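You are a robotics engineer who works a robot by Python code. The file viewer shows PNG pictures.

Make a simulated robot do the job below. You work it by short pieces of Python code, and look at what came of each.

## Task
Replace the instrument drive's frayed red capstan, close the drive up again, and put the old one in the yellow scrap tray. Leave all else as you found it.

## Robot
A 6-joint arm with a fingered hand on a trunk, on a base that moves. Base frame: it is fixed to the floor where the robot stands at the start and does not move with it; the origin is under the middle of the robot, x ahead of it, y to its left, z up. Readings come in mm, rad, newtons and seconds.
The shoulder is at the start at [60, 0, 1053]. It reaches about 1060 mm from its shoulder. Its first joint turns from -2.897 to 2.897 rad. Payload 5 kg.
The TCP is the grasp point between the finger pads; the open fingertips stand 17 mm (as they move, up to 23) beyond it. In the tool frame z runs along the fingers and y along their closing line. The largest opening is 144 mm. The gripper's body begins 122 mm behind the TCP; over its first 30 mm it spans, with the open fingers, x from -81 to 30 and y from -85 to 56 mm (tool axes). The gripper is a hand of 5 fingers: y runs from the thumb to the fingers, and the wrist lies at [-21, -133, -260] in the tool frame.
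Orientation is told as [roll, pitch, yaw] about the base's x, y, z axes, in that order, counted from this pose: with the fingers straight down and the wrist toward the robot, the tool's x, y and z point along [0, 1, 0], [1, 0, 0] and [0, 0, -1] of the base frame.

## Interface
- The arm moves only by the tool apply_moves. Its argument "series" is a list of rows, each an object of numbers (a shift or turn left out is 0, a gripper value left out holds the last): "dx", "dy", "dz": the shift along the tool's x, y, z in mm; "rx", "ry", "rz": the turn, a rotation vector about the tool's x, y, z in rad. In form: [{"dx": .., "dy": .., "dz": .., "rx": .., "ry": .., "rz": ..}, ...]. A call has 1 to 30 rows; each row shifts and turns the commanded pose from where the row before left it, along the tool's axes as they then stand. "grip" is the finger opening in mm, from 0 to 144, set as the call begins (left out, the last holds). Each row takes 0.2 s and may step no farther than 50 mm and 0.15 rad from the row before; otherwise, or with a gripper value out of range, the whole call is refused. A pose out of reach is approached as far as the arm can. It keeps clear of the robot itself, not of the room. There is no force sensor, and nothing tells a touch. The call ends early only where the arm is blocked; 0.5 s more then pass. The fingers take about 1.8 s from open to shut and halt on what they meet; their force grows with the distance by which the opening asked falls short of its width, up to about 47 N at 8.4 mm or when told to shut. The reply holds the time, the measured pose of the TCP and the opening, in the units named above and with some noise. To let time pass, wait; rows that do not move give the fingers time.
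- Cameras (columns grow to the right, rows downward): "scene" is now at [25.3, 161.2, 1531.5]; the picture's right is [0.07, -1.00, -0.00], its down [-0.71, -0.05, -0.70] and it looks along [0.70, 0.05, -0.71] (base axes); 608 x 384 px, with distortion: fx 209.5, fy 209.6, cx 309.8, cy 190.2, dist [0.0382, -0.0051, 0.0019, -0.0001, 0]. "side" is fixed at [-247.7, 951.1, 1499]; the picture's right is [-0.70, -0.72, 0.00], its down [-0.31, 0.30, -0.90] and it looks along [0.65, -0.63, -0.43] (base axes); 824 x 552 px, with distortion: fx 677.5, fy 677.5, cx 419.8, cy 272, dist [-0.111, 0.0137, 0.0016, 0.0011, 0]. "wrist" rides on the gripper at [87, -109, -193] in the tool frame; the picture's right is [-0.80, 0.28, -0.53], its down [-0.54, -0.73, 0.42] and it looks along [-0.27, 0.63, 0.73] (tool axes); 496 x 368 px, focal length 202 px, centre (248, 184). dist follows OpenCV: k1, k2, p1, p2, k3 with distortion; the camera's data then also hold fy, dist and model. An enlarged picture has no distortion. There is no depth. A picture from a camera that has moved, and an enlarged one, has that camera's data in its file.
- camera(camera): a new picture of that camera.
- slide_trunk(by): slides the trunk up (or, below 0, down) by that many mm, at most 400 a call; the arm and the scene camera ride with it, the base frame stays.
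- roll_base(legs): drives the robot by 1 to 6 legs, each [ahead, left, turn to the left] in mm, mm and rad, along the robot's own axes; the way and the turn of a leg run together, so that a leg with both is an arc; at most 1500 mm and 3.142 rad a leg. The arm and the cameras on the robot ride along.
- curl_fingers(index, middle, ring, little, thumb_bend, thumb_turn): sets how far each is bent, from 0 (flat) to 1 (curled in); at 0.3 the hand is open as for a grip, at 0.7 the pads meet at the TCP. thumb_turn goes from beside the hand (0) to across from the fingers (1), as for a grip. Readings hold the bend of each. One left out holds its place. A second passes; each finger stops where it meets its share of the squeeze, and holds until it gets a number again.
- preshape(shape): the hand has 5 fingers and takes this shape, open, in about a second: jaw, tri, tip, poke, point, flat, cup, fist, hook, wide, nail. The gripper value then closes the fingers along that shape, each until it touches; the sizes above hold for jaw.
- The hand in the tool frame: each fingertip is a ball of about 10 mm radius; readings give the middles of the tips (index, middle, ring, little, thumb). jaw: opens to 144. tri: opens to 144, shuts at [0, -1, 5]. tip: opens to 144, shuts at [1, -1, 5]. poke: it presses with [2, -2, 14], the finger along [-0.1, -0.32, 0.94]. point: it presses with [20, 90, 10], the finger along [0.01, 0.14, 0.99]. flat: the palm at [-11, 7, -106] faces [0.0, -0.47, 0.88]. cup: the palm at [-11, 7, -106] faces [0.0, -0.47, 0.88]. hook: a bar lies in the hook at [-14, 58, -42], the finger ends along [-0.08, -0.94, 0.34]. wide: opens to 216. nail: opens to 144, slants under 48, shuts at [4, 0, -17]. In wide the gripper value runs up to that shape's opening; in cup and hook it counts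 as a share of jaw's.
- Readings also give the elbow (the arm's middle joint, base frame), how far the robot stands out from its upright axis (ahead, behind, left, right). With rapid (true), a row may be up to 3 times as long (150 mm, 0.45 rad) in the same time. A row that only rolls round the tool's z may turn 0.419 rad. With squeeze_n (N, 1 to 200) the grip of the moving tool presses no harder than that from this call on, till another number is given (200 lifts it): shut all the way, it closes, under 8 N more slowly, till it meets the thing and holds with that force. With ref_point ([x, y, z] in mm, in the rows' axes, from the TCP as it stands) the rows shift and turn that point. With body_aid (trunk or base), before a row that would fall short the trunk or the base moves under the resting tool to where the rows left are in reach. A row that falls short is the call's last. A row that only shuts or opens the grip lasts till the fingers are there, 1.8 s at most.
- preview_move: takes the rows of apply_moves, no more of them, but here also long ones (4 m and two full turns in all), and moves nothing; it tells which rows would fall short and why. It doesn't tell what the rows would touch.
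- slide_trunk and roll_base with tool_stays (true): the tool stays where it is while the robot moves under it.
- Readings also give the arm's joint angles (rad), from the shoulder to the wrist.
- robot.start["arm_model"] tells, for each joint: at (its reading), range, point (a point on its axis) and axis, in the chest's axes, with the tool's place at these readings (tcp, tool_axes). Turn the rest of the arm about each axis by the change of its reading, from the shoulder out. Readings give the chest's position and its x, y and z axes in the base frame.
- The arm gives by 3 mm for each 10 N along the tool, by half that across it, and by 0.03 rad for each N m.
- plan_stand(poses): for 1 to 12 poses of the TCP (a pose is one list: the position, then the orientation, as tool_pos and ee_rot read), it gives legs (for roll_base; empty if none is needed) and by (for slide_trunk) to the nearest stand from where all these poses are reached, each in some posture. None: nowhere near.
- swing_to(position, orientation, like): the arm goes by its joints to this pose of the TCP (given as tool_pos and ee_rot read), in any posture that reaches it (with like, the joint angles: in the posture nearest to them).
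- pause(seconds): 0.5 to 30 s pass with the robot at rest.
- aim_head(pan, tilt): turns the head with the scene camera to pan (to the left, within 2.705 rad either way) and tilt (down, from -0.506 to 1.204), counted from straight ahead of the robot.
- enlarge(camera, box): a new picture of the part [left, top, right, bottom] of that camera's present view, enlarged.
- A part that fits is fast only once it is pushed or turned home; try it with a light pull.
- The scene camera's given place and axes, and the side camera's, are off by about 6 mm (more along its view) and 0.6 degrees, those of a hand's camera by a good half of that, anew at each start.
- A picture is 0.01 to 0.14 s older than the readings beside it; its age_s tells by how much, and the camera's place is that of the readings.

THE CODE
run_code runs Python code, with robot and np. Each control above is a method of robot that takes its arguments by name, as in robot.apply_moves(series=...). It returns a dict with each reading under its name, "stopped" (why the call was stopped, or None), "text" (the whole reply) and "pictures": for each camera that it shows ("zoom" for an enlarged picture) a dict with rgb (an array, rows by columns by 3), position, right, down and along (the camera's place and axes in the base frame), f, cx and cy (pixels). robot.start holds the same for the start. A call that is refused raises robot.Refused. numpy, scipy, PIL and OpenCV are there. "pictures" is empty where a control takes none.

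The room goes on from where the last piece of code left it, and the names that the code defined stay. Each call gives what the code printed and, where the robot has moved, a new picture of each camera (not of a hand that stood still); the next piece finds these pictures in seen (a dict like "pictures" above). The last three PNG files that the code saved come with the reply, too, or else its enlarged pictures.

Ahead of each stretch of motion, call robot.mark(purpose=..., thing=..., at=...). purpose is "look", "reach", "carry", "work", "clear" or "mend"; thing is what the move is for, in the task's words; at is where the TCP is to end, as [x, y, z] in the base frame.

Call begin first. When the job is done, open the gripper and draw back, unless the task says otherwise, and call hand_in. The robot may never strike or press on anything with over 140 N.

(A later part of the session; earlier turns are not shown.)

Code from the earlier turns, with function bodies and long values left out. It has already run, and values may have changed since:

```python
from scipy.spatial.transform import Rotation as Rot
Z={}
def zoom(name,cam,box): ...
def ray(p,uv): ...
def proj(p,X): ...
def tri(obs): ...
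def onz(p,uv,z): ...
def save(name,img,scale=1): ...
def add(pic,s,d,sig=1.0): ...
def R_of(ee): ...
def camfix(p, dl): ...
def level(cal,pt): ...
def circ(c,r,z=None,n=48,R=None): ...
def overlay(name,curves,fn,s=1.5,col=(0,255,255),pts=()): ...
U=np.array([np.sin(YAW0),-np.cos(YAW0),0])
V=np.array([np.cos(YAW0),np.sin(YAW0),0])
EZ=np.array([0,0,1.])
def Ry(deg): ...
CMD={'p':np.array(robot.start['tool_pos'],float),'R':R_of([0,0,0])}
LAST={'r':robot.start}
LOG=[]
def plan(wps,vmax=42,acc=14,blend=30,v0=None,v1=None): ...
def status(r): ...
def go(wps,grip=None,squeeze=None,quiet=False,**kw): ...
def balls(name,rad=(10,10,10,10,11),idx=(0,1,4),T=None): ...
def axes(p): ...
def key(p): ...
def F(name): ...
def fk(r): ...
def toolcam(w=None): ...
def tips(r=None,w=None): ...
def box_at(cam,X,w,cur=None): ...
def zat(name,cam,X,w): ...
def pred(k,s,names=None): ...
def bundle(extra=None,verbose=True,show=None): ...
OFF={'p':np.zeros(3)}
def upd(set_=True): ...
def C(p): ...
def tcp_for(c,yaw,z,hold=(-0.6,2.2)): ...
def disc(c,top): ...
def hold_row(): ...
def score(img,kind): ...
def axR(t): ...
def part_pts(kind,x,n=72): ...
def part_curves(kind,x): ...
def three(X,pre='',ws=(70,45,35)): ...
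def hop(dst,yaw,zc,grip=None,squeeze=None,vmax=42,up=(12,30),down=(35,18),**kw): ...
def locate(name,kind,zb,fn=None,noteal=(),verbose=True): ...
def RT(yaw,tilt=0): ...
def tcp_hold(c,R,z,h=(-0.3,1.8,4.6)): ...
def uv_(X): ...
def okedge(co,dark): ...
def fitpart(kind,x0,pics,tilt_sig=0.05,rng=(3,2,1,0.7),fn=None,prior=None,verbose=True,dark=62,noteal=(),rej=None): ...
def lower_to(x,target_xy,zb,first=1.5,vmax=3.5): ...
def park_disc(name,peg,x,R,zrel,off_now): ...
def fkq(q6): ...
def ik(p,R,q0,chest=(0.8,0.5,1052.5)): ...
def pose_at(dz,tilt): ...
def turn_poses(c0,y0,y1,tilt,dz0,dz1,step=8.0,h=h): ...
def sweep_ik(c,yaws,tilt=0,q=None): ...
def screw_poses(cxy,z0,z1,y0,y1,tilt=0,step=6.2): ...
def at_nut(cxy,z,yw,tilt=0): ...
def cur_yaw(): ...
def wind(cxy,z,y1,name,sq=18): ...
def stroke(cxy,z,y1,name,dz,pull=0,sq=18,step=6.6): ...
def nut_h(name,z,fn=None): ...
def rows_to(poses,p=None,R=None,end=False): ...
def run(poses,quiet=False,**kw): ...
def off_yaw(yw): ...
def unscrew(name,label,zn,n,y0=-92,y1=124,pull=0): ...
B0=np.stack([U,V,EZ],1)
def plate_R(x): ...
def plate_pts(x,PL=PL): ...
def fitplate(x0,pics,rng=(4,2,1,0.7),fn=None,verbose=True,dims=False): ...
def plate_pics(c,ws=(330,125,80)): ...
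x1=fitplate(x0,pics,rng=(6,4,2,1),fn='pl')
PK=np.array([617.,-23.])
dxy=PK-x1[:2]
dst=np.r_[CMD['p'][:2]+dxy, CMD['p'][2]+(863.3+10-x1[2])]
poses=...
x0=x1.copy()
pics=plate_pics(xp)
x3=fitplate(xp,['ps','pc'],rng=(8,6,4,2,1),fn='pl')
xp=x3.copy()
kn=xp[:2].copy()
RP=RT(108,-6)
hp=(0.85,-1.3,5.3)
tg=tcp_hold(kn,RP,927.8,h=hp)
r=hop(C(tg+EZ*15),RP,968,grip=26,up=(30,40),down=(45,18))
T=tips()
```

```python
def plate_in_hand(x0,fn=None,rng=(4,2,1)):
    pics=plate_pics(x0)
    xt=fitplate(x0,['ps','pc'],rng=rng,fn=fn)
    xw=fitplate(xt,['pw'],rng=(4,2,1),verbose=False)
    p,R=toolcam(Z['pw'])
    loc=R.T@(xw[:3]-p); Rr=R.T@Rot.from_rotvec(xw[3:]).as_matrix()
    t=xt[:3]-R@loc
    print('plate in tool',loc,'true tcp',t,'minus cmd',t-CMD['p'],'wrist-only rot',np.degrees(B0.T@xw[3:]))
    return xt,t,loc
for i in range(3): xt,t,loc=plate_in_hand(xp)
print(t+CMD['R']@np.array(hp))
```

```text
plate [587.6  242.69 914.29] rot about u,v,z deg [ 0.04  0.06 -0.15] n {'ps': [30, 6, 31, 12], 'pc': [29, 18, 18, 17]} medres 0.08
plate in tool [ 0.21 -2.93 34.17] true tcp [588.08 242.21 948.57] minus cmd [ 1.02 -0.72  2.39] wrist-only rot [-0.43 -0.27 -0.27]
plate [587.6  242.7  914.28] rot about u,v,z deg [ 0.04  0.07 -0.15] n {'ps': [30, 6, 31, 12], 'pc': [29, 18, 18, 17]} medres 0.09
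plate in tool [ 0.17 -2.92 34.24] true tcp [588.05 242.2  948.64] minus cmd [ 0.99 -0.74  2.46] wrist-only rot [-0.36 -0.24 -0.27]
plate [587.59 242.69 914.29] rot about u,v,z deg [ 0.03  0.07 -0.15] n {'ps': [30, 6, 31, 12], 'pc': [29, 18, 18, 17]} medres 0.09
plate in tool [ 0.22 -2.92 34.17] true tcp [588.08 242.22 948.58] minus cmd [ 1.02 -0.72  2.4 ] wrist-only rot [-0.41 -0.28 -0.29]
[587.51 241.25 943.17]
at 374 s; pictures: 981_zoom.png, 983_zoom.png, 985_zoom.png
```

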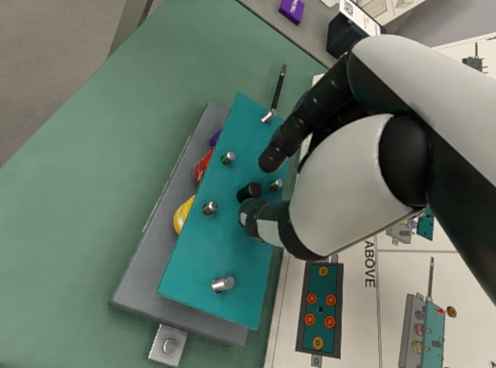

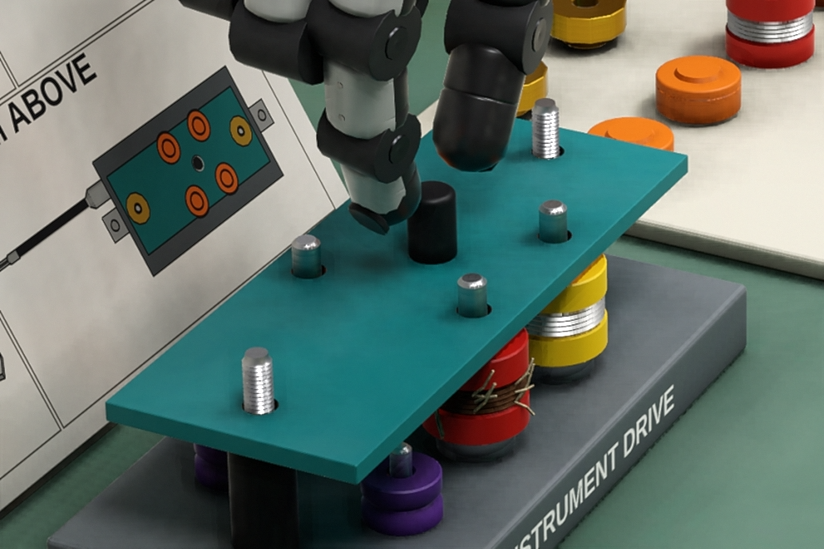

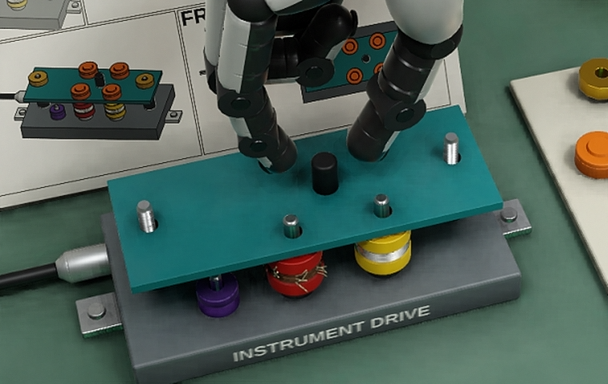

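```python
d=np.array([-0.3,1.7,0])
go([(CMD['p']+d-EZ*4,RP),(CMD['p']+d-EZ*15.2,RP)],vmax=7,acc=3.5,v0=4,v1=2,blend=2)
r=run(hold_row(),grip=0,squeeze_n=20)
print(r['fingertips'],r['bend'],r['opening'])
xt,t,loc=plate_in_hand(xp)
robot.mark(purpose='carry',thing='teal plate',at=[617.0,-23.0,882.0])
r=go([(CMD['p']+EZ*6,CMD['R'])],vmax=2.5,acc=1.2,v0=1.2,v1=1.5)
print(r['fingertips'],r['bend'],r['opening'])
x0=xt.copy(); x0[2]+=5.3
x1,t,loc=plate_in_hand(x0,rng=(6,4,2,1))
three(np.r_[kn,935],ws=(80,50,45))
```

```text
t 374.5 pos [588.  245.8 933.5] ee [0.003, -0.102, 1.882] err [1.27 1.19 2.53] roterr(mrad) [-3.16  2.55 -2.56] open 24.0 stopped None
t 376.0 pos [588.8 246.4 933.1] ee [0.003, -0.102, 1.881] err [2.07 1.79 2.13] roterr(mrad) [-3.16  2.55 -3.56] open 7.2 stopped None
[[7.6, 10.2, 5.6], [-12.6, -5.8, -74.3], [-34.9, -9.8, -86.3], [-51.5, -9.9, -94.3], [-1.1, -16.6, 3.9]] [0.69, 0.97, 0.99, 1.0, 0.67, 1.0] 7.2
plate [587.13 244.28 914.36] rot about u,v,z deg [-0.39  0.08  0.06] n {'ps': [31, 5, 29, 11], 'pc': [32, 18, 20, 17]} medres 0.11
plate in tool [-0.36 -1.89 19.36] true tcp [586.87 244.11 933.82] minus cmd [ 0.14 -0.5   2.84] wrist-only rot [-0.75 -0.33  0.01]
t 377.1 pos [586.7 244.7 937.7] ee [0.006, -0.1, 1.884] err [-0.04  0.12  0.7 ] roterr(mrad) [-5.98  4.76 -0.26] open 6.4 stopped None
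[[3.7, 11.8, 6.5], [-12.2, -2.9, -83.5], [-36.1, -6.9, -91.2], [-51.6, -8.4, -100.8], [-1.1, -16.6, 3.9]] [0.69, 1.0, 1.0, 1.0, 0.67, 1.0] 6.4
plate [588.02 244.32 917.49] rot about u,v,z deg [-3.7   0.49  0.06] n {'ps': [33, 7, 28, 10], 'pc': [31, 18, 11, 17]} medres 0.12
plate in tool [-2.29 -2.2  19.55] true tcp [585.88 243.86 937.18] minus cmd [-0.85 -0.73  0.18] wrist-only rot [-3.79 -0.03 -0.  ]
at 377 s; pictures: scene, wrist, side, 1002_zoom.png, 1004_zoom.png, 1006_zoom.png
```

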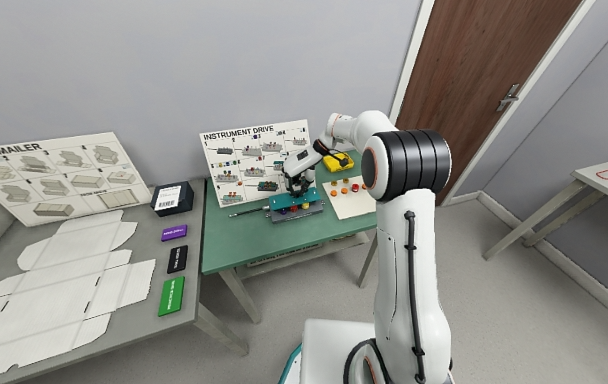

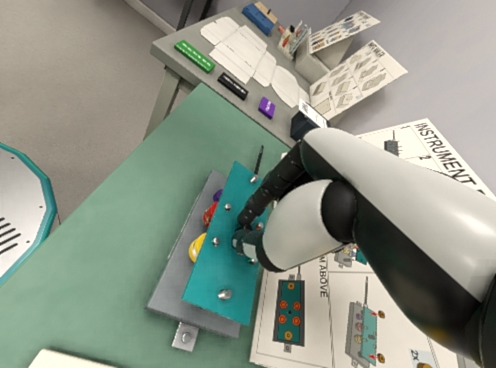

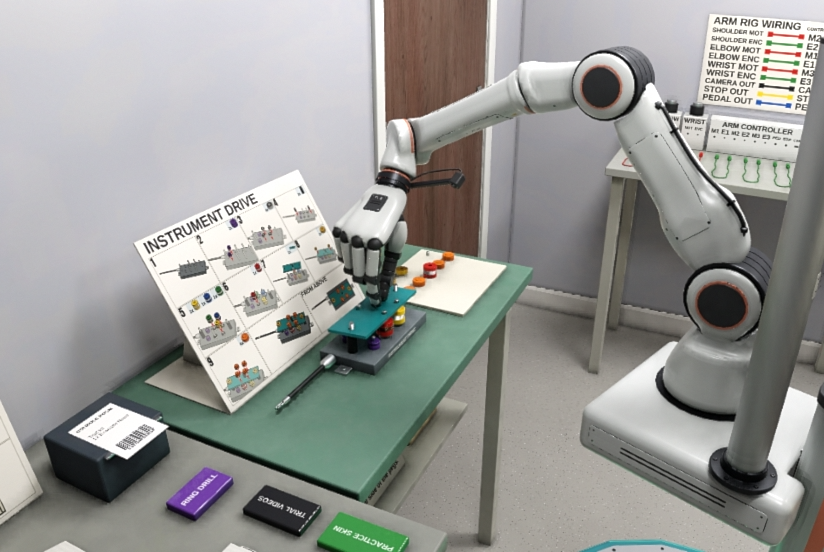

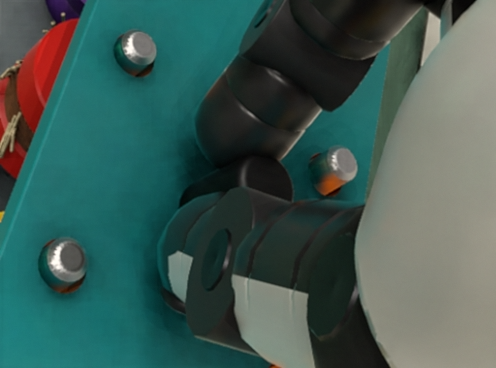

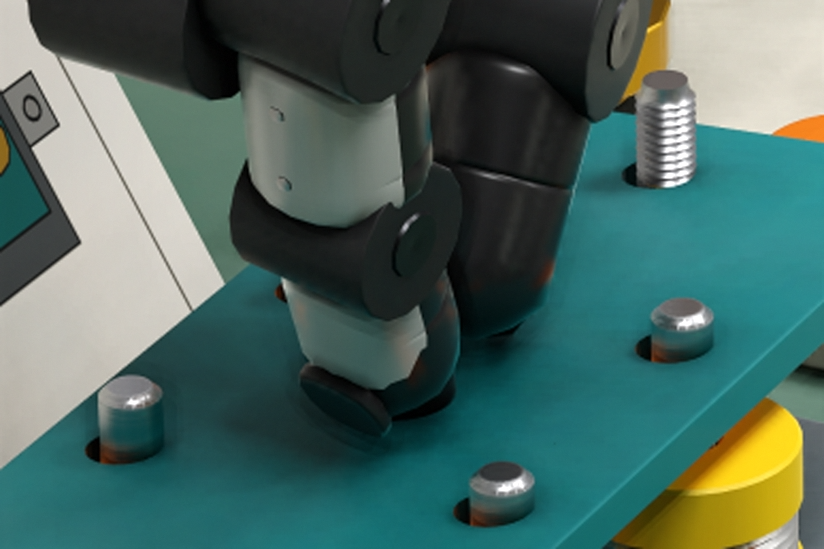

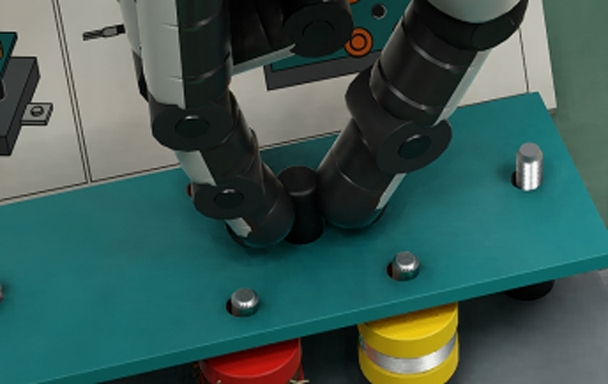

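```python
for p,R,r in LOG[-22:]:
    f=np.array(r['fingertips'])
    print(r['t'],r['shape'] if 'shape' in r else '',p,np.array(r['tool_pos'])-p,r['ee_rot'],'op',r['opening'],'i',f[0],'m',f[1],'t',f[4],r['bend'])
print()
for p,R,r in LOG[:14]:
    f=np.array(r['fingertips'])
    print(r['t'],r.get('shape'),'op',r['opening'],'i',f[0],'m',f[1],'r',f[2],'t',f[4],r['bend'])
```

```text
334.5 tri [554.73 328.73 935.91] [1.27 2.17 2.29] [-0.003, -0.002, 2.165] op 17.9 i [12.7 19.4  5.9] m [-11.6  20.3   5.2] t [ -1.6 -18.7   4.3] [0.65, 0.65, 1.0, 1.0, 0.65, 1.0]
335.6 tri [554.73 328.73 945.91] [1.97 1.07 3.69] [-0.001, -0.002, 2.163] op 17.9 i [12.7 19.4  5.9] m [-11.6  20.3   5.2] t [ -1.6 -18.7   4.3] [0.65, 0.65, 1.0, 1.0, 0.65, 1.0]
340.2 tri [745.47  36.97 879.01] [0.53 2.13 1.49] [-0.002, 0.001, 0.629] op 18.8 i [12.3 18.4  4.8] m [-13.   18.7   4.8] t [  0.3 -20.    4.5] [0.65, 0.66, 1.0, 1.0, 0.65, 1.0]
341.3 tri [745.47  36.97 873.21] [2.03 1.13 2.49] [-0.002, 0.002, 0.629] op 18.8 i [12.3 18.4  4.8] m [-13.   18.7   4.8] t [  0.3 -20.    4.5] [0.65, 0.66, 1.0, 1.0, 0.65, 1.0]
342.8 tri [745.47  36.97 873.21] [2.03 1.23 2.49] [-0.002, 0.002, 0.629] op 34.9 i [12.5 27.6  4.8] m [-11.7  26.6   5.4] t [  0.2 -29.3   4.5] [0.61, 0.61, 0.96, 0.97, 0.6, 1.0]
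345.6 tri [584.01 241.32 950.59] [1.29 0.98 1.01] [-0.002, 0.003, 0.357] op 35.1 i [12.5 27.6  4.8] m [-11.7  26.6   5.4] t [ -0.3 -28.    4.2] [0.61, 0.61, 0.95, 0.96, 0.6, 1.0]
347.0 tri [584.1  241.35 930.59] [0.9  1.95 3.01] [0.0, 0.003, 0.357] op 19.0 i [11.5 15.3  4.3] m [-12.8  15.    2.6] t [  0.1 -12.1   2.2] [0.69, 0.69, 0.97, 0.98, 0.65, 1.0]
348.1 tri [584.1  241.35 930.59] [-1.7  -0.15  1.31] [0.0, 0.003, 0.358] op 11.4 i [12.2 13.   3.8] m [-14.   10.5   3.6] t [ 1.8 -8.1  1.7] [0.7, 0.71, 1.0, 1.0, 0.68, 1.0]
349.4 tri [584.1  241.35 938.59] [-0.9   1.35 -0.09] [-0.001, 0.007, 0.358] op 9.0 i [11.4 13.5  5. ] m [-14.4   7.5   2. ] t [ 1.5 -7.2  1.5] [0.69, 0.71, 1.0, 1.0, 0.68, 1.0]
350.2 tri [580.82 240.13 938.59] [-2.42  0.97  1.51] [0.0, 0.003, 0.355] op 3.5 i [10.8  6.   2.5] m [-12.6  -0.9  -1.6] t [ 1.1 -2.  -0.1] [0.71, 0.73, 1.0, 1.0, 0.71, 1.0]
351.3 tri [581.76 240.48 934.59] [-0.46  0.02  5.41] [-0.002, -0.003, 0.356] op 0.0 i [10.5  6.4  5. ] m [-12.9  -3.3   0.1] t [ 2.  -4.9  2.4] [0.71, 0.73, 0.99, 1.0, 0.72, 1.0]
353.2 tri [581.76 240.48 934.59] [0.24 0.52 1.51] [0.0, 0.001, 0.356] op 24.1 i [11.  22.   4.7] m [-11.5  23.8   6.1] t [  0.  -23.7   4.9] [0.63, 0.63, 0.95, 0.96, 0.63, 1.0]
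356.6 tri [586.8  243.75 961.99] [1.3  0.35 2.21] [0.001, -0.001, 1.832] op 24.1 i [11.  22.   4.7] m [-12.4  21.2   5.6] t [  0.  -23.7   4.9] [0.63, 0.63, 0.95, 0.96, 0.63, 1.0]
361.5 tip [586.65 243.91 949.99] [ 2.35  1.29 -0.19] [0.003, 0.001, 1.83] op 26.0 i [ 0.8 21.3  5.6] m [-12.4  -5.3 -66.6] t [  0.4 -24.2   3.7] [0.63, 0.93, 0.95, 0.96, 0.63, 1.0]
362.6 tip [586.83 243.97 930.99] [1.37 1.93 1.81] [0.002, -0.001, 1.829] op 26.0 i [ 0.8 21.3  5.6] m [-12.4  -5.3 -66.6] t [  0.4 -24.2   3.7] [0.63, 0.93, 0.95, 0.96, 0.63, 1.0]
364.1 tip [586.83 243.97 930.99] [1.27 1.73 1.71] [0.002, -0.002, 1.829] op 9.9 i [ 1.  12.7  6.7] m [-11.6  -5.5 -74.9] t [  0.7 -16.1   4.1] [0.67, 0.97, 0.98, 1.0, 0.67, 1.0]
365.4 tip [586.83 243.97 938.99] [0.57 1.13 0.81] [0.002, -0.001, 1.829] op 10.0 i [ 0.8 13.   5.2] m [-12.   -3.8 -82.7] t [  0.7 -16.1   4.1] [0.68, 1.0, 1.0, 1.0, 0.67, 1.0]
370.3 tip [615.66 -22.56 890.55] [0.94 1.76 2.05] [0.002, -0.002, 1.829] op 0.1 i [1.8 7.5 6.1] m [-12.3  -3.2 -82.4] t [ 0.3 -7.7  4.3] [0.7, 1.0, 1.0, 1.0, 0.7, 1.0]
373.6 tip [587.06 242.94 946.18] [1.34 0.86 1.12] [0.003, -0.102, 1.882] op 23.9 i [ 1.  22.3  6.9] m [-13.2  -4.4 -67.2] t [ -0.3 -25.2   3.9] [0.62, 0.93, 0.95, 0.96, 0.63, 1.0]
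374.5 tip [586.73 244.61 930.97] [1.27 1.19 2.53] [0.003, -0.102, 1.882] op 24.0 i [ 1.  22.3  6.9] m [-13.2  -4.4 -67.2] t [ -0.3 -24.1   4.2] [0.62, 0.93, 0.95, 0.96, 0.63, 1.0]
376.0 tip [586.73 244.61 930.97] [2.07 1.79 2.13] [0.003, -0.102, 1.881] op 7.2 i [ 7.6 10.2  5.6] m [-12.6  -5.8 -74.3] t [ -1.1 -16.6   3.9] [0.69, 0.97, 0.99, 1.0, 0.67, 1.0]
377.1 tip [586.74 244.58 937.  ] [-0.04  0.12  0.7 ] [0.006, -0.1, 1.884] op 6.4 i [ 3.7 11.8  6.5] m [-12.2  -2.9 -83.5] t [ -1.1 -16.6   3.9] [0.69, 1.0, 1.0, 1.0, 0.67, 1.0]

4.2 tri op 42.9 i [11.7 32.9  5.7] m [-12.9  31.8   4.5] r [-35.7  -9.7 -78.8] t [  0.  -33.4   3.9] [0.58, 0.58, 0.95, 0.96, 0.58, 1.0]
6.8 tri op 42.9 i [11.7 32.9  5.7] m [-12.9  31.8   4.5] r [-35.7  -9.7 -78.8] t [  0.  -33.4   3.9] [0.58, 0.58, 0.95, 0.96, 0.58, 1.0]
8.3 tri op 34.0 i [12.6 27.1  4.4] m [-13.2  27.5   5. ] r [-35.7  -9.7 -78.8] t [  0.  -27.7   4.2] [0.61, 0.61, 0.95, 0.96, 0.61, 1.0]
8.8 tri op 34.4 i [12.6 27.1  4.4] m [-13.2  27.5   5. ] r [-35.7  -9.7 -78.8] t [  0.  -27.7   4.2] [0.61, 0.61, 0.95, 0.96, 0.61, 1.0]
10.3 tri op 20.5 i [12.8 19.4  4.9] m [-12.9  17.5   5.4] r [-35.4  -9.8 -86.9] t [  0.9 -18.9   2.6] [0.65, 0.66, 0.98, 0.99, 0.64, 1.0]
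12.0 tri op 14.6 i [12.4 12.9  3.8] m [-12.7  14.7   4. ] r [-35.9  -6.3 -93.1] t [  1.4 -10.    1.2] [0.7, 0.68, 1.0, 1.0, 0.67, 1.0]
12.6 tri op 14.7 i [12.4 12.9  3.8] m [-12.7  14.7   4. ] r [-35.9  -6.3 -93.1] t [  1.4 -10.    1.2] [0.7, 0.68, 1.0, 1.0, 0.67, 1.0]
15.6 tri op 14.7 i [12.4 12.9  3.8] m [-12.7  14.7   4. ] r [-35.9  -6.3 -93.1] t [  1.4 -10.    1.2] [0.7, 0.68, 1.0, 1.0, 0.67, 1.0]
18.3 tri op 15.2 i [12.4 12.9  3.8] m [-13.4  13.7   4. ] r [-35.9  -6.3 -93.1] t [  2.3 -11.3   1.3] [0.7, 0.68, 1.0, 1.0, 0.67, 1.0]
19.5 tri op 14.9 i [11.1 12.8  3.9] m [-13.4  13.7   4. ] r [-35.9  -6.3 -93.1] t [  2.  -10.8   2.3] [0.7, 0.69, 1.0, 1.0, 0.67, 1.0]
20.8 tri op 33.9 i [12.7 26.1  6.5] m [-12.4  25.5   4.6] r [-35.   -9.9 -79.1] t [ -0.3 -27.9   3.5] [0.61, 0.61, 0.95, 0.96, 0.61, 1.0]
23.7 tri op 33.9 i [12.7 26.1  6.5] m [-12.4  25.5   4.6] r [-35.2  -9.7 -77.7] t [ -0.3 -27.9   3.5] [0.61, 0.61, 0.95, 0.96, 0.61, 1.0]
24.9 tri op 34.3 i [12.7 26.1  6.5] m [-12.4  25.5   4.6] r [-35.2  -9.7 -77.7] t [ -0.3 -28.    4. ] [0.61, 0.61, 0.95, 0.96, 0.6, 1.0]
25.6 tri op 24.2 i [12.8 19.7  6. ] m [-12.1  22.9   6.5] r [-35.2  -9.7 -77.7] t [ -1.2 -25.9   3.6] [0.64, 0.63, 0.95, 0.96, 0.62, 1.0]
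at 377 s; pictures: none, as the robot has not moved
```

```python
robot.mark(purpose='mend',thing='teal plate',at=[587.6,244.6,933.0])
r=go([(CMD['p']-EZ*6,CMD['R'])],vmax=3,acc=1.5,v0=1.5,v1=1.5,squeeze=8)
print(r['fingertips'][0],r['fingertips'][4],r['opening'])
r=run(hold_row(),grip=21)
print(r['fingertips'][0],r['fingertips'][4],r['opening'])
xt,t,loc=plate_in_hand(xp)
T=t+np.array(r['fingertips'])@CMD['R'].T; print(T[[0,4]])
three(np.r_[kn,930],ws=(55,35,32))
for k in 'wsc': overlay(k,balls(k,idx=(0,4),T=T)+[circ(np.r_[xt[:2],934.3],7),circ(np.r_[xt[:2],914.3],7)],'t'+k,s=1.4)
```

```text
t 378.3 pos [583.7 246.5 933.5] ee [0.01, -0.106, 1.881] err [-3.03  1.89  2.53] roterr(mrad) [-1.49 10.4  -2.82] open 6.9 stopped None
[2.6, 9.9, 4.9] [8.0, -11.4, 2.7] 6.9
t 379.3 pos [588.3 247.  933.6] ee [0.004, -0.103, 1.883] err [1.57 2.39 2.63] roterr(mrad) [-2.51  3.8  -1.46] open 21.8 stopped None
[0.3, 21.5, 5.7] [-1.3, -23.1, 4.3] 21.8
plate [587.68 244.51 914.38] rot about u,v,z deg [0.05 0.08 0.07] n {'ps': [29, 4, 33, 11], 'pc': [32, 18, 18, 17]} medres 0.13
plate in tool [-0.25 -3.07 20.  ] true tcp [587.19 245.39 934.59] minus cmd [0.46 0.79 3.62] wrist-only rot [-0.24 -0.31  0.01]
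[[580.11 266.2  931.16]
 [595.39 224.37 927.91]]
at 379 s; pictures: scene, wrist, side, tw.png, ts.png, tc.png
```

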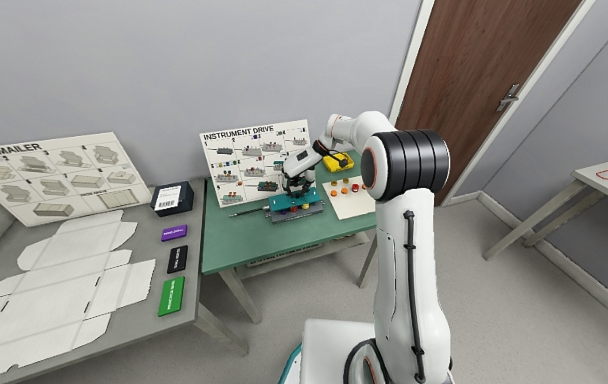

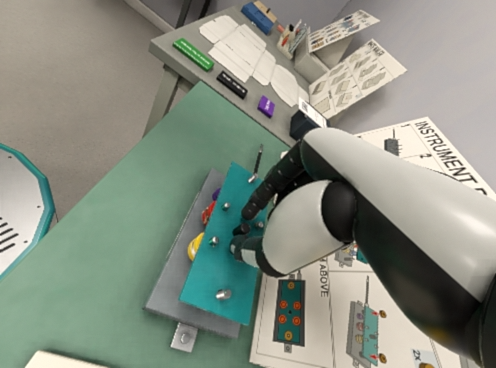

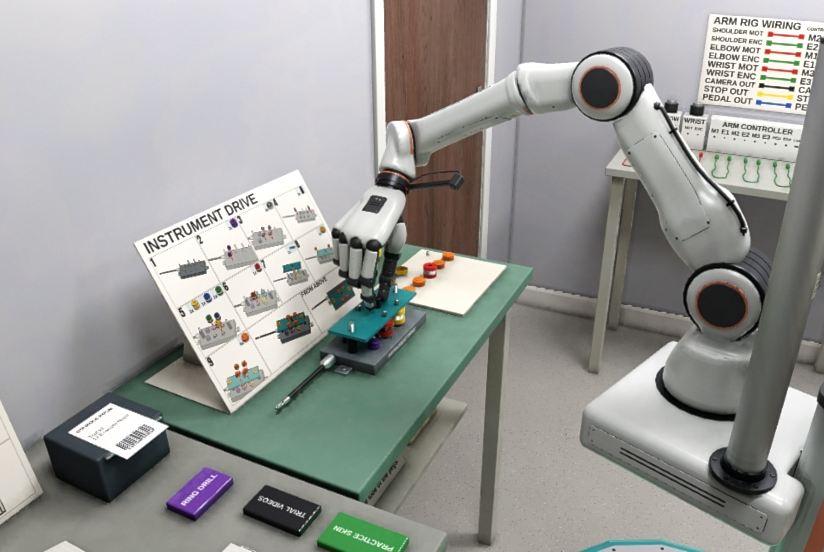

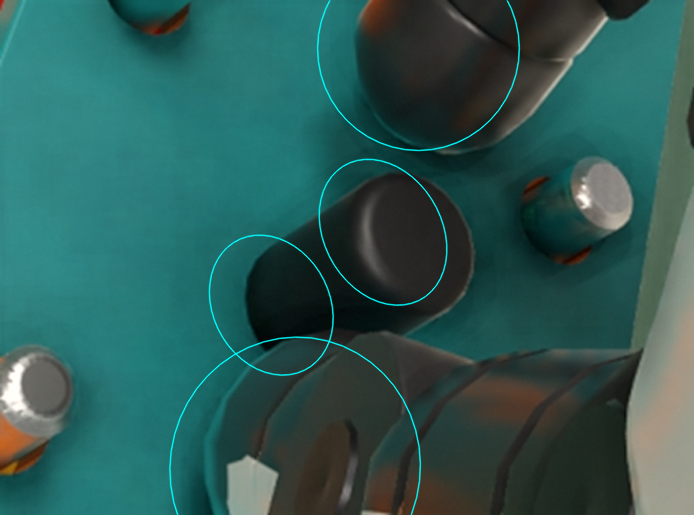

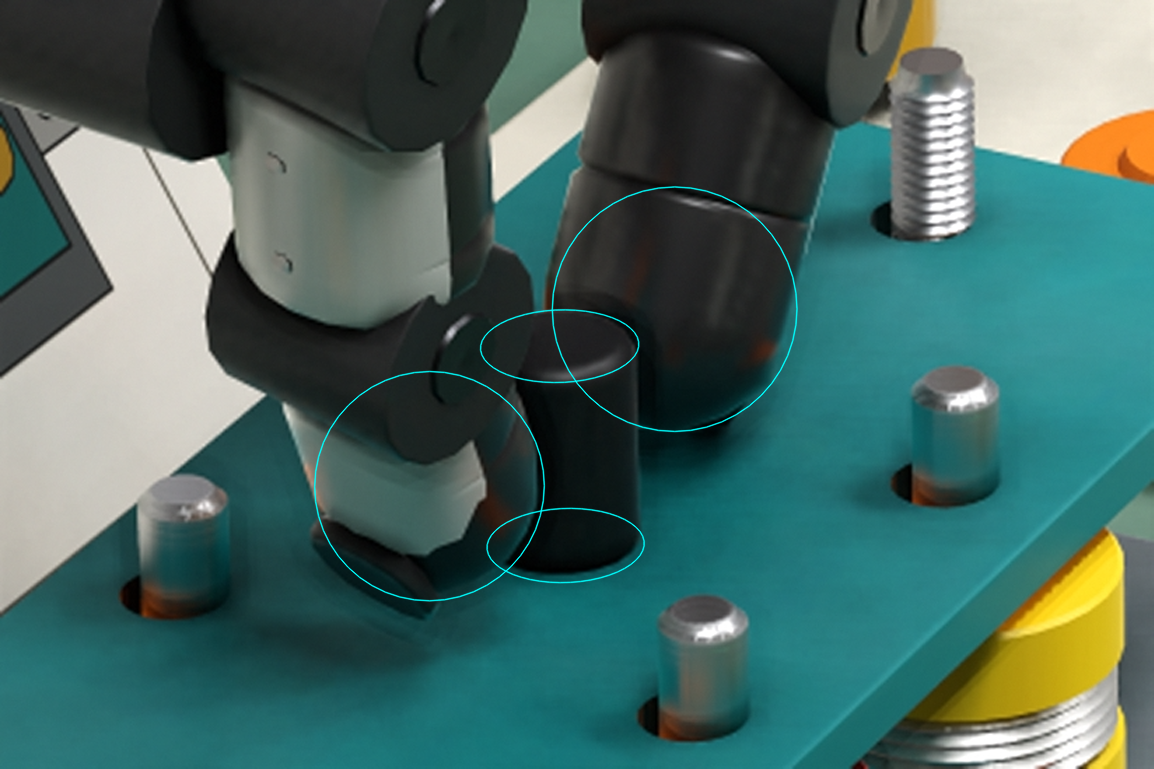

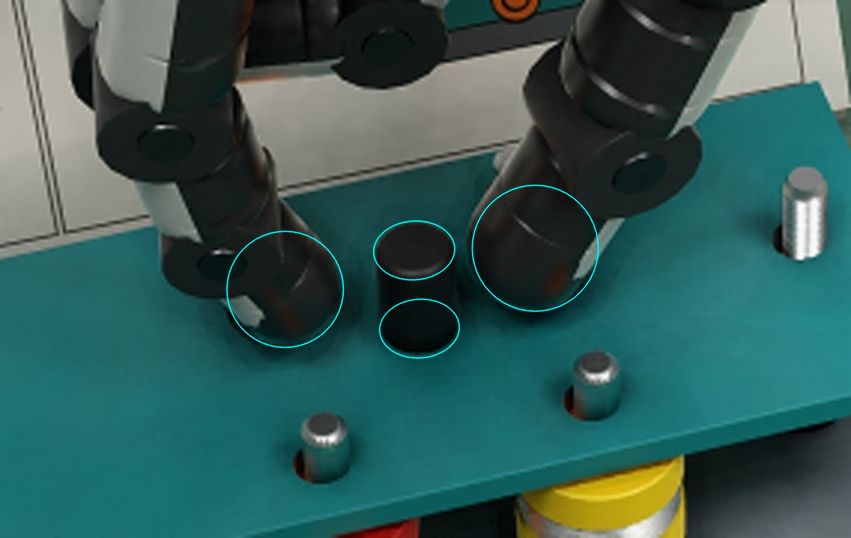

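```python
RP=RT(110,-4)
cur=CMD['p']+CMD['R']@np.array(hp)
newp=cur+1.2*V+0.6*U-EZ*1.0-RP@np.array(hp)
go([(newp,RP)],vmax=12,acc=6)
r=run(hold_row(),grip=0,squeeze_n=7)
print(r['fingertips'][0],r['fingertips'][4],r['opening'])
def rep(x): d=x[:3]-np.array([587.6,243.6,914.32]); print('   u,v,z from centre',round(d@U,2),round(d@V,2),round(d[2],2))
xt,t,loc=plate_in_hand(xp); rep(xt)
robot.mark(purpose='carry',thing='teal plate',at=[617.0,-23.0,882.0])
r=go([(CMD['p']+EZ*7,CMD['R'])],vmax=3,acc=1.5,v0=1.5,v1=2)
print(r['fingertips'][0],r['fingertips'][4],r['opening'])
x0=xt.copy(); x0[2]+=6
x1,t,loc=plate_in_hand(x0,rng=(6,4,2,1)); rep(x1)
r=robot.pause(seconds=1.5); LAST['r']=r; status(r); print(r['fingertips'][0],r['fingertips'][4],r['opening'])
x1,t,loc=plate_in_hand(x1,rng=(6,4,2,1)); rep(x1)
three(np.r_[kn,935],ws=(70,45,40))
```

```text
t 380.3 pos [589.3 246.9 933.8] ee [-0.001, -0.071, 1.917] err [1.33 2.2  3.86] roterr(mrad) [ 0.93 -0.23 -3.07] open 21.9 stopped None
t 381.6 pos [589.3 245.1 932.9] ee [-0.001, -0.069, 1.918] err [1.33 0.4  2.96] roterr(mrad) [-0.95 -0.92 -2.07] open 11.7 stopped None
[1.1, 15.4, 4.1] [0.0, -16.1, 4.3] 11.7
plate [587.74 244.47 914.3 ] rot about u,v,z deg [0.2  0.08 0.02] n {'ps': [29, 12, 29, 5], 'pc': [32, 18, 18, 17]} medres 0.09
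plate in tool [ 1.4  -0.2  18.83] true tcp [589.4  243.88 933.1 ] minus cmd [ 1.44 -0.82  3.16] wrist-only rot [-0.12 -0.25 -0.07]
   u,v,z from centre -0.76 0.43 -0.02
t 382.9 pos [589.7 244.9 937.5] ee [0.0, -0.069, 1.918] err [1.74 0.19 0.54] roterr(mrad) [-1.29  0.02 -2.  ] open 7.4 stopped None
[2.0, 14.8, 5.6] [-0.2, -15.8, 5.1] 7.4
plate [586.87 244.27 918.49] rot about u,v,z deg [ 0.67 -2.27  0.03] n {'ps': [32, 7, 32, 11], 'pc': [33, 18, 17, 17]} medres 0.06
plate in tool [ 1.57 -0.75 20.35] true tcp [588.58 244.16 938.84] minus cmd [ 0.62 -0.55  1.89] wrist-only rot [ 0.17 -2.52 -0.09]
   u,v,z from centre -0.89 -0.45 4.17
t 384.4 pos [589.8 244.9 937.3] ee [0.0, -0.069, 1.918] err [1.84 0.19 0.34] roterr(mrad) [-1.29  0.02 -2.  ] open 9.8 stopped None
[1.7, 15.1, 6.6] [-0.1, -16.1, 4.1] 9.8
plate [586.98 244.2  918.82] rot about u,v,z deg [ 0.97 -2.11 -0.32] n {'ps': [31, 5, 32, 11], 'pc': [33, 18, 17, 17]} medres 0.07
plate in tool [ 1.34 -0.74 20.16] true tcp [588.48 244.02 938.98] minus cmd [ 0.52 -0.69  2.02] wrist-only rot [ 0.57 -2.25 -0.43]
   u,v,z from centre -0.78 -0.37 4.5
at 384 s; pictures: scene, wrist, side, 1046_zoom.png, 1048_zoom.png, 1050_zoom.png
```

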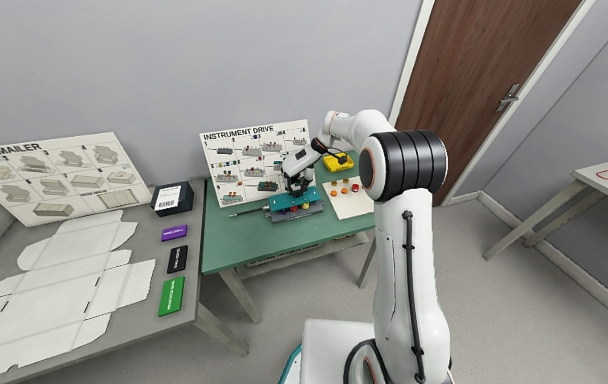

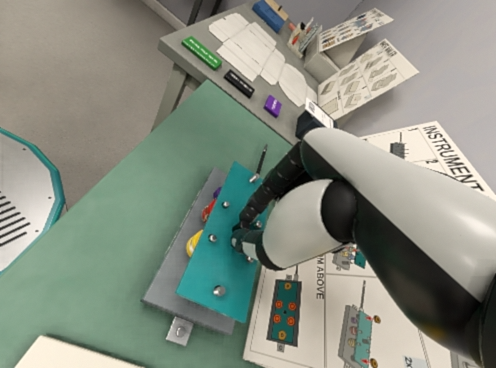

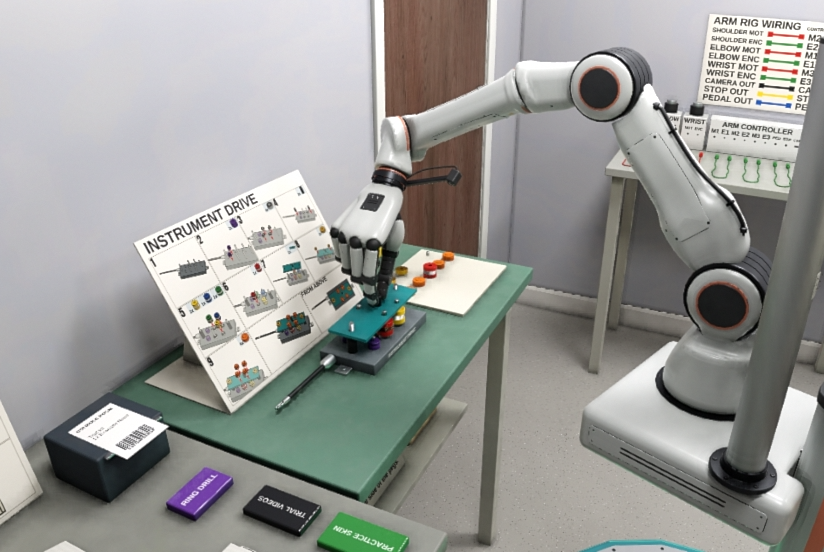

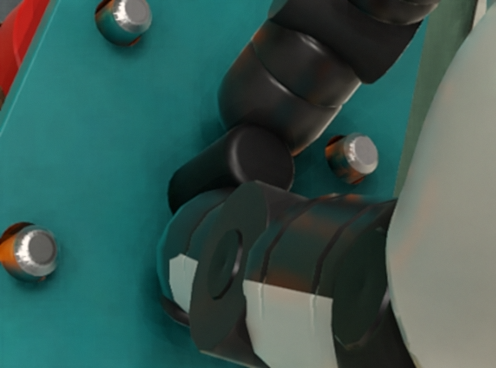

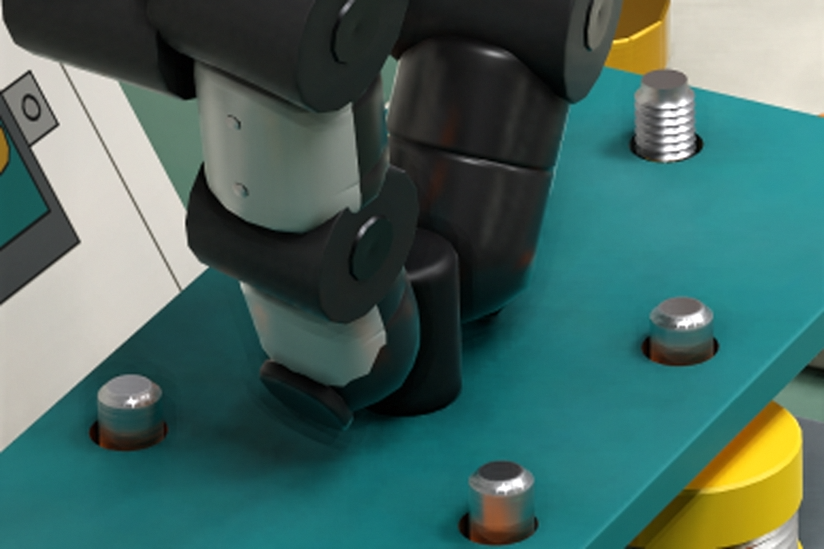

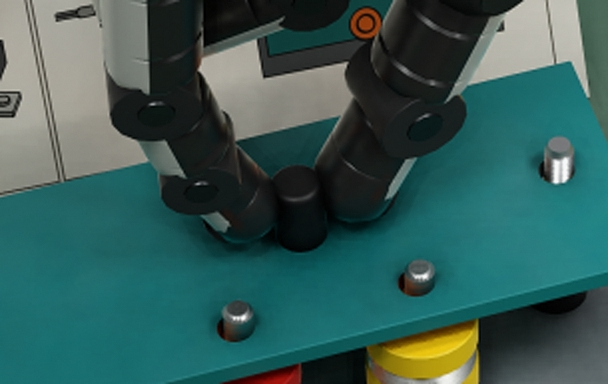

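```python
PC=np.array([587.6,243.6,914.32])
def plate_pose(xnow,pos,rv=(0,0,0),p0=None,R0=None):
    p0=CMD['p'] if p0 is None else p0; R0=CMD['R'] if R0 is None else R0
    D=Rot.from_rotvec(rv).as_matrix()@Rot.from_rotvec(xnow[3:]).as_matrix().T
    return (np.array(pos)+D@(p0+OFF['p']-xnow[:3])-OFF['p'],D@R0)
def fing(r): print('   i',r['fingertips'][0],'t',r['fingertips'][4],r['opening'])
a=plate_pose(x1,PC+EZ*8); b=plate_pose(x1,PC+EZ*13)
r=go([a,b],vmax=4,acc=1.5,v0=2,v1=2,blend=2); fing(r)
x1,t,loc=plate_in_hand(np.r_[PC+EZ*13,0,0,0],rng=(6,4,2,1)); rep(x1)
three(np.r_[kn,935],ws=(70,45,40))
```

```text
t 386.1 pos [589.8 244.4 947.4] ee [0.019, -0.105, 1.925] err [0.66 0.88 1.93] roterr(mrad) [-3.05  1.82  1.55] open 4.5 stopped None
   i [2.1, 12.5, 6.2] t [0.3, -12.4, 3.2] 4.5
plate [586.44 244.06 914.4 ] rot about u,v,z deg [0.08 0.08 0.08] n {'ps': [31, 13, 31, 6], 'pc': [28, 18, 19, 18]} medres 0.13
plate in tool [ 2.23 -1.42 34.44] true tcp [589.9  243.04 948.75] minus cmd [ 0.76 -0.48  3.28] wrist-only rot [-0.21 -0.22 -0.08]
   u,v,z from centre -0.84 -0.92 0.08
at 386 s; pictures: scene, wrist, side, 1060_zoom.png, 1062_zoom.png, 1064_zoom.png
```

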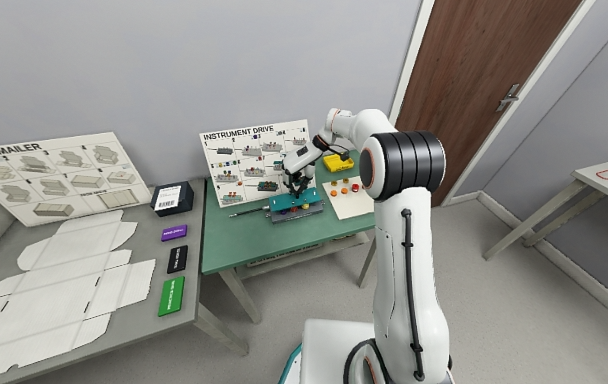

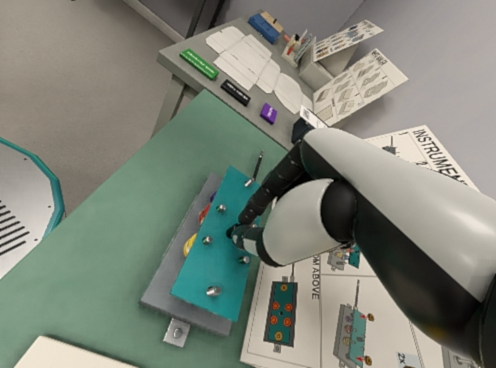

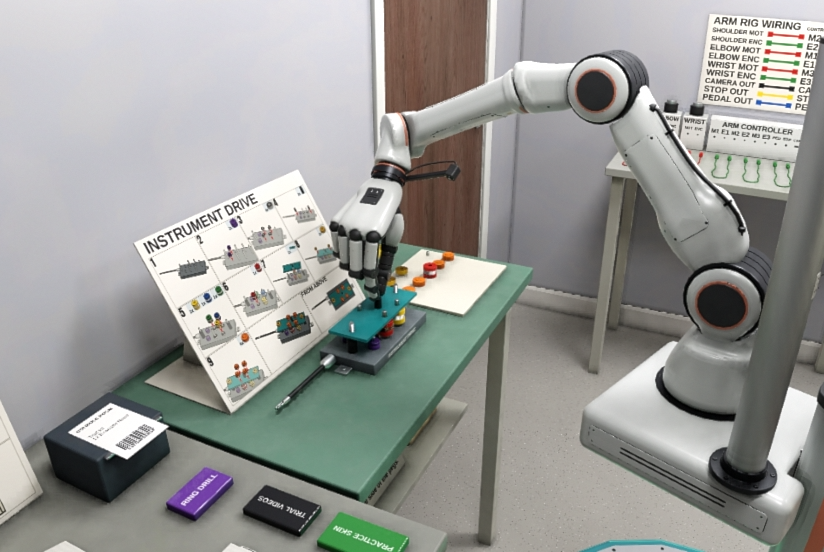

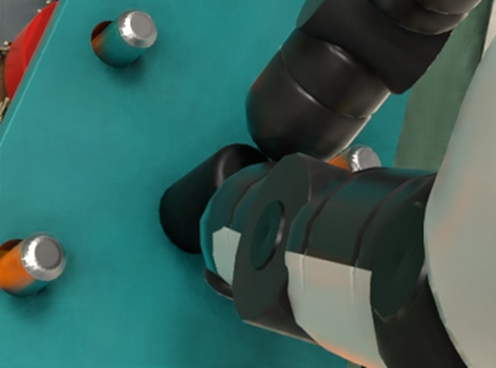

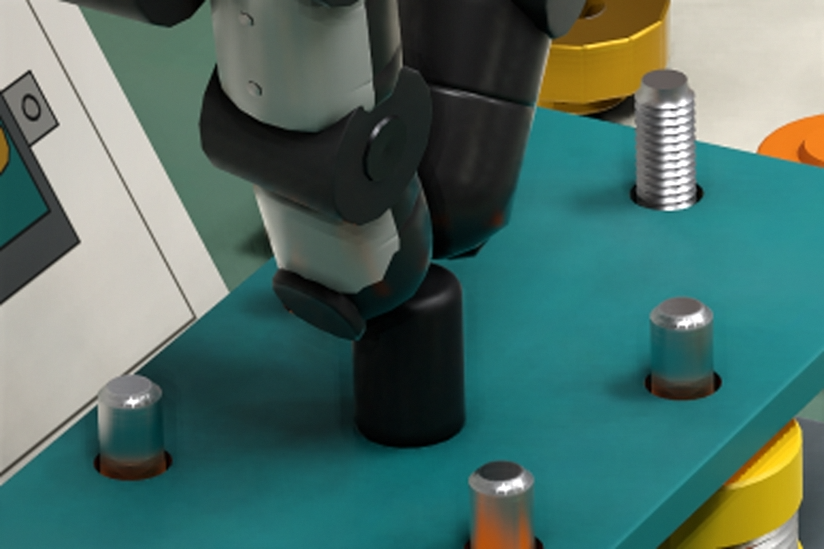

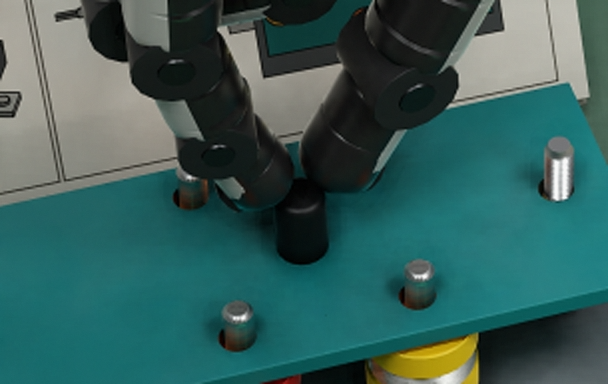

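```python
xp=x1.copy()
OFF['p']=np.array([0.85,-0.4,2.4])
RP=RT(110.4,-2)
tcp=xp[:3]-RP@np.array([1.1,-1.2,19.2]); print(tcp)
robot.mark(purpose='mend',thing='teal plate',at=[float(a) for a in tcp])
r=run(hold_row(),grip=22); fing(r)
r=go([(C(tcp+EZ*9),RP),(C(tcp),RP)],vmax=10,acc=4,v0=5,v1=2,blend=4); fing(r)
xt,t,loc=plate_in_hand(xp); rep(xt)
three(np.r_[xt[:2],930],ws=(55,35,32))
```

```text
[587.29 244.94 933.63]
t 387.0 pos [589.8 244.3 947.2] ee [0.019, -0.105, 1.925] err [0.66 0.78 1.73] roterr(mrad) [-3.05  1.82  1.55] open 21.4 stopped None
   i [-0.5, 19.8, 6.0] t [-0.4, -22.7, 4.3] 21.4
t 388.4 pos [588.2 247.1 934.4] ee [0.002, -0.039, 1.923] err [1.72 1.78 3.12] roterr(mrad) [ 2.82  3.19 -4.26] open 21.4 stopped None
   i [-0.5, 19.8, 6.0] t [0.1, -21.5, 3.9] 21.4
plate [586.45 244.05 914.36] rot about u,v,z deg [0.07 0.08 0.07] n {'ps': [30, 12, 31, 6], 'pc': [32, 18, 19, 18]} medres 0.11
plate in tool [ 0.89 -1.96 19.98] true tcp [586.9  245.46 934.39] minus cmd [0.42 0.14 3.12] wrist-only rot [-0.4  -0.36 -0.04]
   u,v,z from centre -0.82 -0.92 0.04
at 388 s; pictures: scene, wrist, side, 1075_zoom.png, 1077_zoom.png, 1079_zoom.png
```

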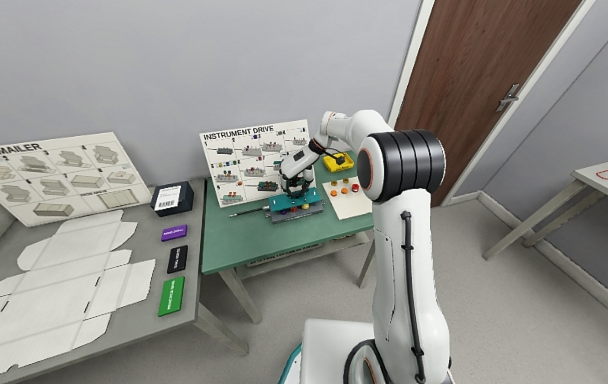

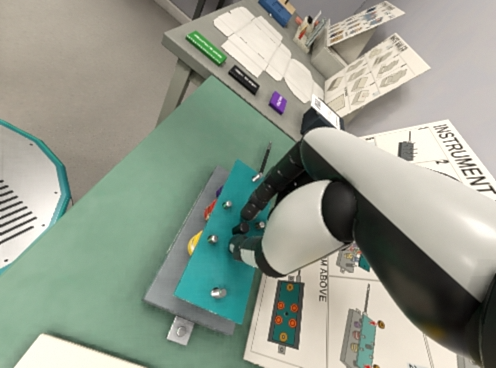

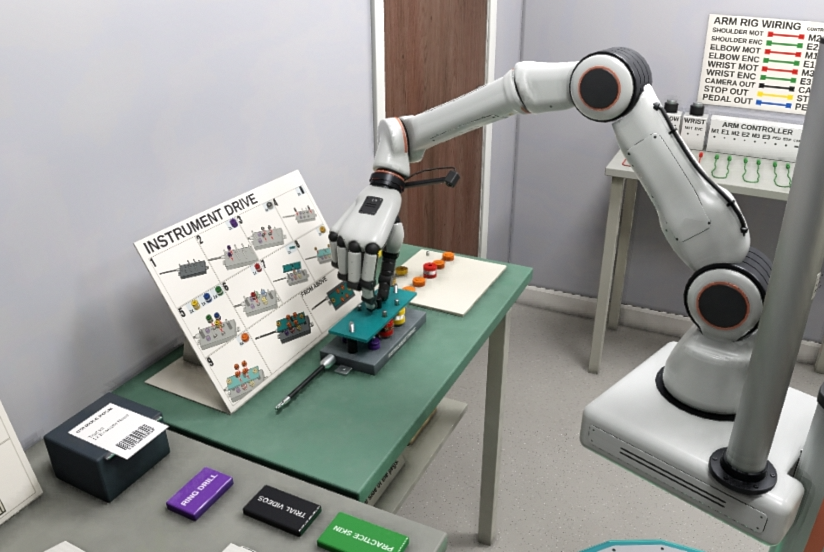

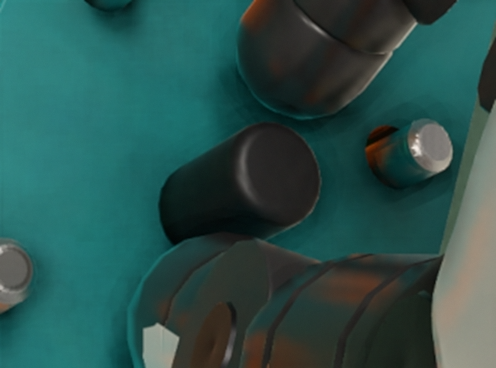

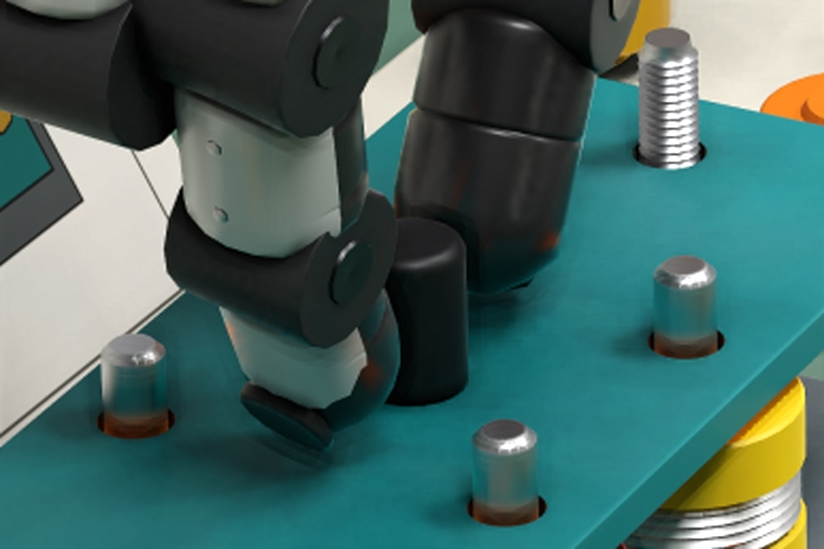

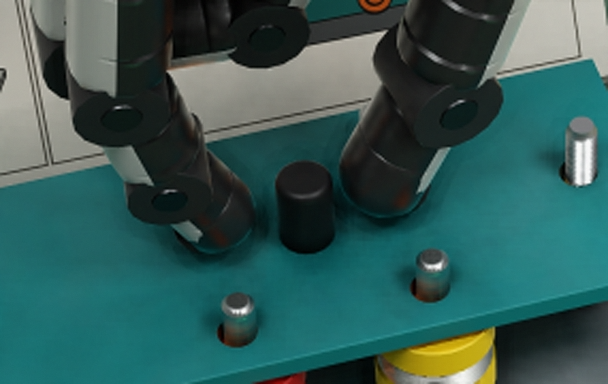

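```python
r=run(hold_row(),grip=0,squeeze_n=9); fing(r)
xt,t,loc=plate_in_hand(xp); rep(xt)
robot.mark(purpose='carry',thing='teal plate',at=[617.0,-23.0,882.0])
d=np.r_[(PC-xt[:3])[:2],0]*0.9
r=go([(CMD['p']+d+EZ*3,CMD['R']),(CMD['p']+d+EZ*7,CMD['R'])],vmax=1.8,acc=0.6,v0=0.8,v1=1.4,blend=1,grip=0,squeeze=15); fing(r)
x1,t,loc=plate_in_hand(np.r_[PC+EZ*5.5,0,0,0],rng=(6,4,2,1)); rep(x1)
three(np.r_[PC[:2],935],ws=(70,45,40))
```

```text
t 389.7 pos [586.9 247.5 934. ] ee [0.002, -0.039, 1.923] err [0.42 2.18 2.72] roterr(mrad) [ 2.82  3.19 -4.26] open 10.0 stopped None
   i [1.6, 12.8, 6.3] t [-0.1, -18.7, 4.2] 10.0
plate [586.49 243.08 914.3 ] rot about u,v,z deg [ 0.2   0.07 -0.  ] n {'ps': [28, 12, 31, 6], 'pc': [32, 18, 20, 18]} medres 0.11
plate in tool [ 1.38 -2.28 18.81] true tcp [587.31 244.99 933.19] minus cmd [ 0.83 -0.33  1.91] wrist-only rot [-0.41 -0.22 -0.1 ]
   u,v,z from centre 0.1 -1.22 -0.02
t 391.0 pos [589.  246.4 940. ] ee [0.0, -0.039, 1.923] err [1.51 0.64 1.72] roterr(mrad) [ 3.51  1.31 -4.33] open 7.2 stopped None
   i [1.6, 12.8, 6.3] t [-0.8, -17.2, 4.7] 7.2
plate [587.31 242.84 920.29] rot about u,v,z deg [ 0.24 -2.08  0.06] n {'ps': [35, 6, 32, 12], 'pc': [33, 18, 13, 17]} medres 0.08
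plate in tool [ 1.56 -2.42 19.83] true tcp [588.23 244.92 940.2 ] minus cmd [ 0.74 -0.84  1.91] wrist-only rot [ 0.08 -2.23 -0.12]
   u,v,z from centre 0.61 -0.54 5.97
at 391 s; pictures: scene, wrist, side, 1096_zoom.png, 1098_zoom.png, 1100_zoom.png
```

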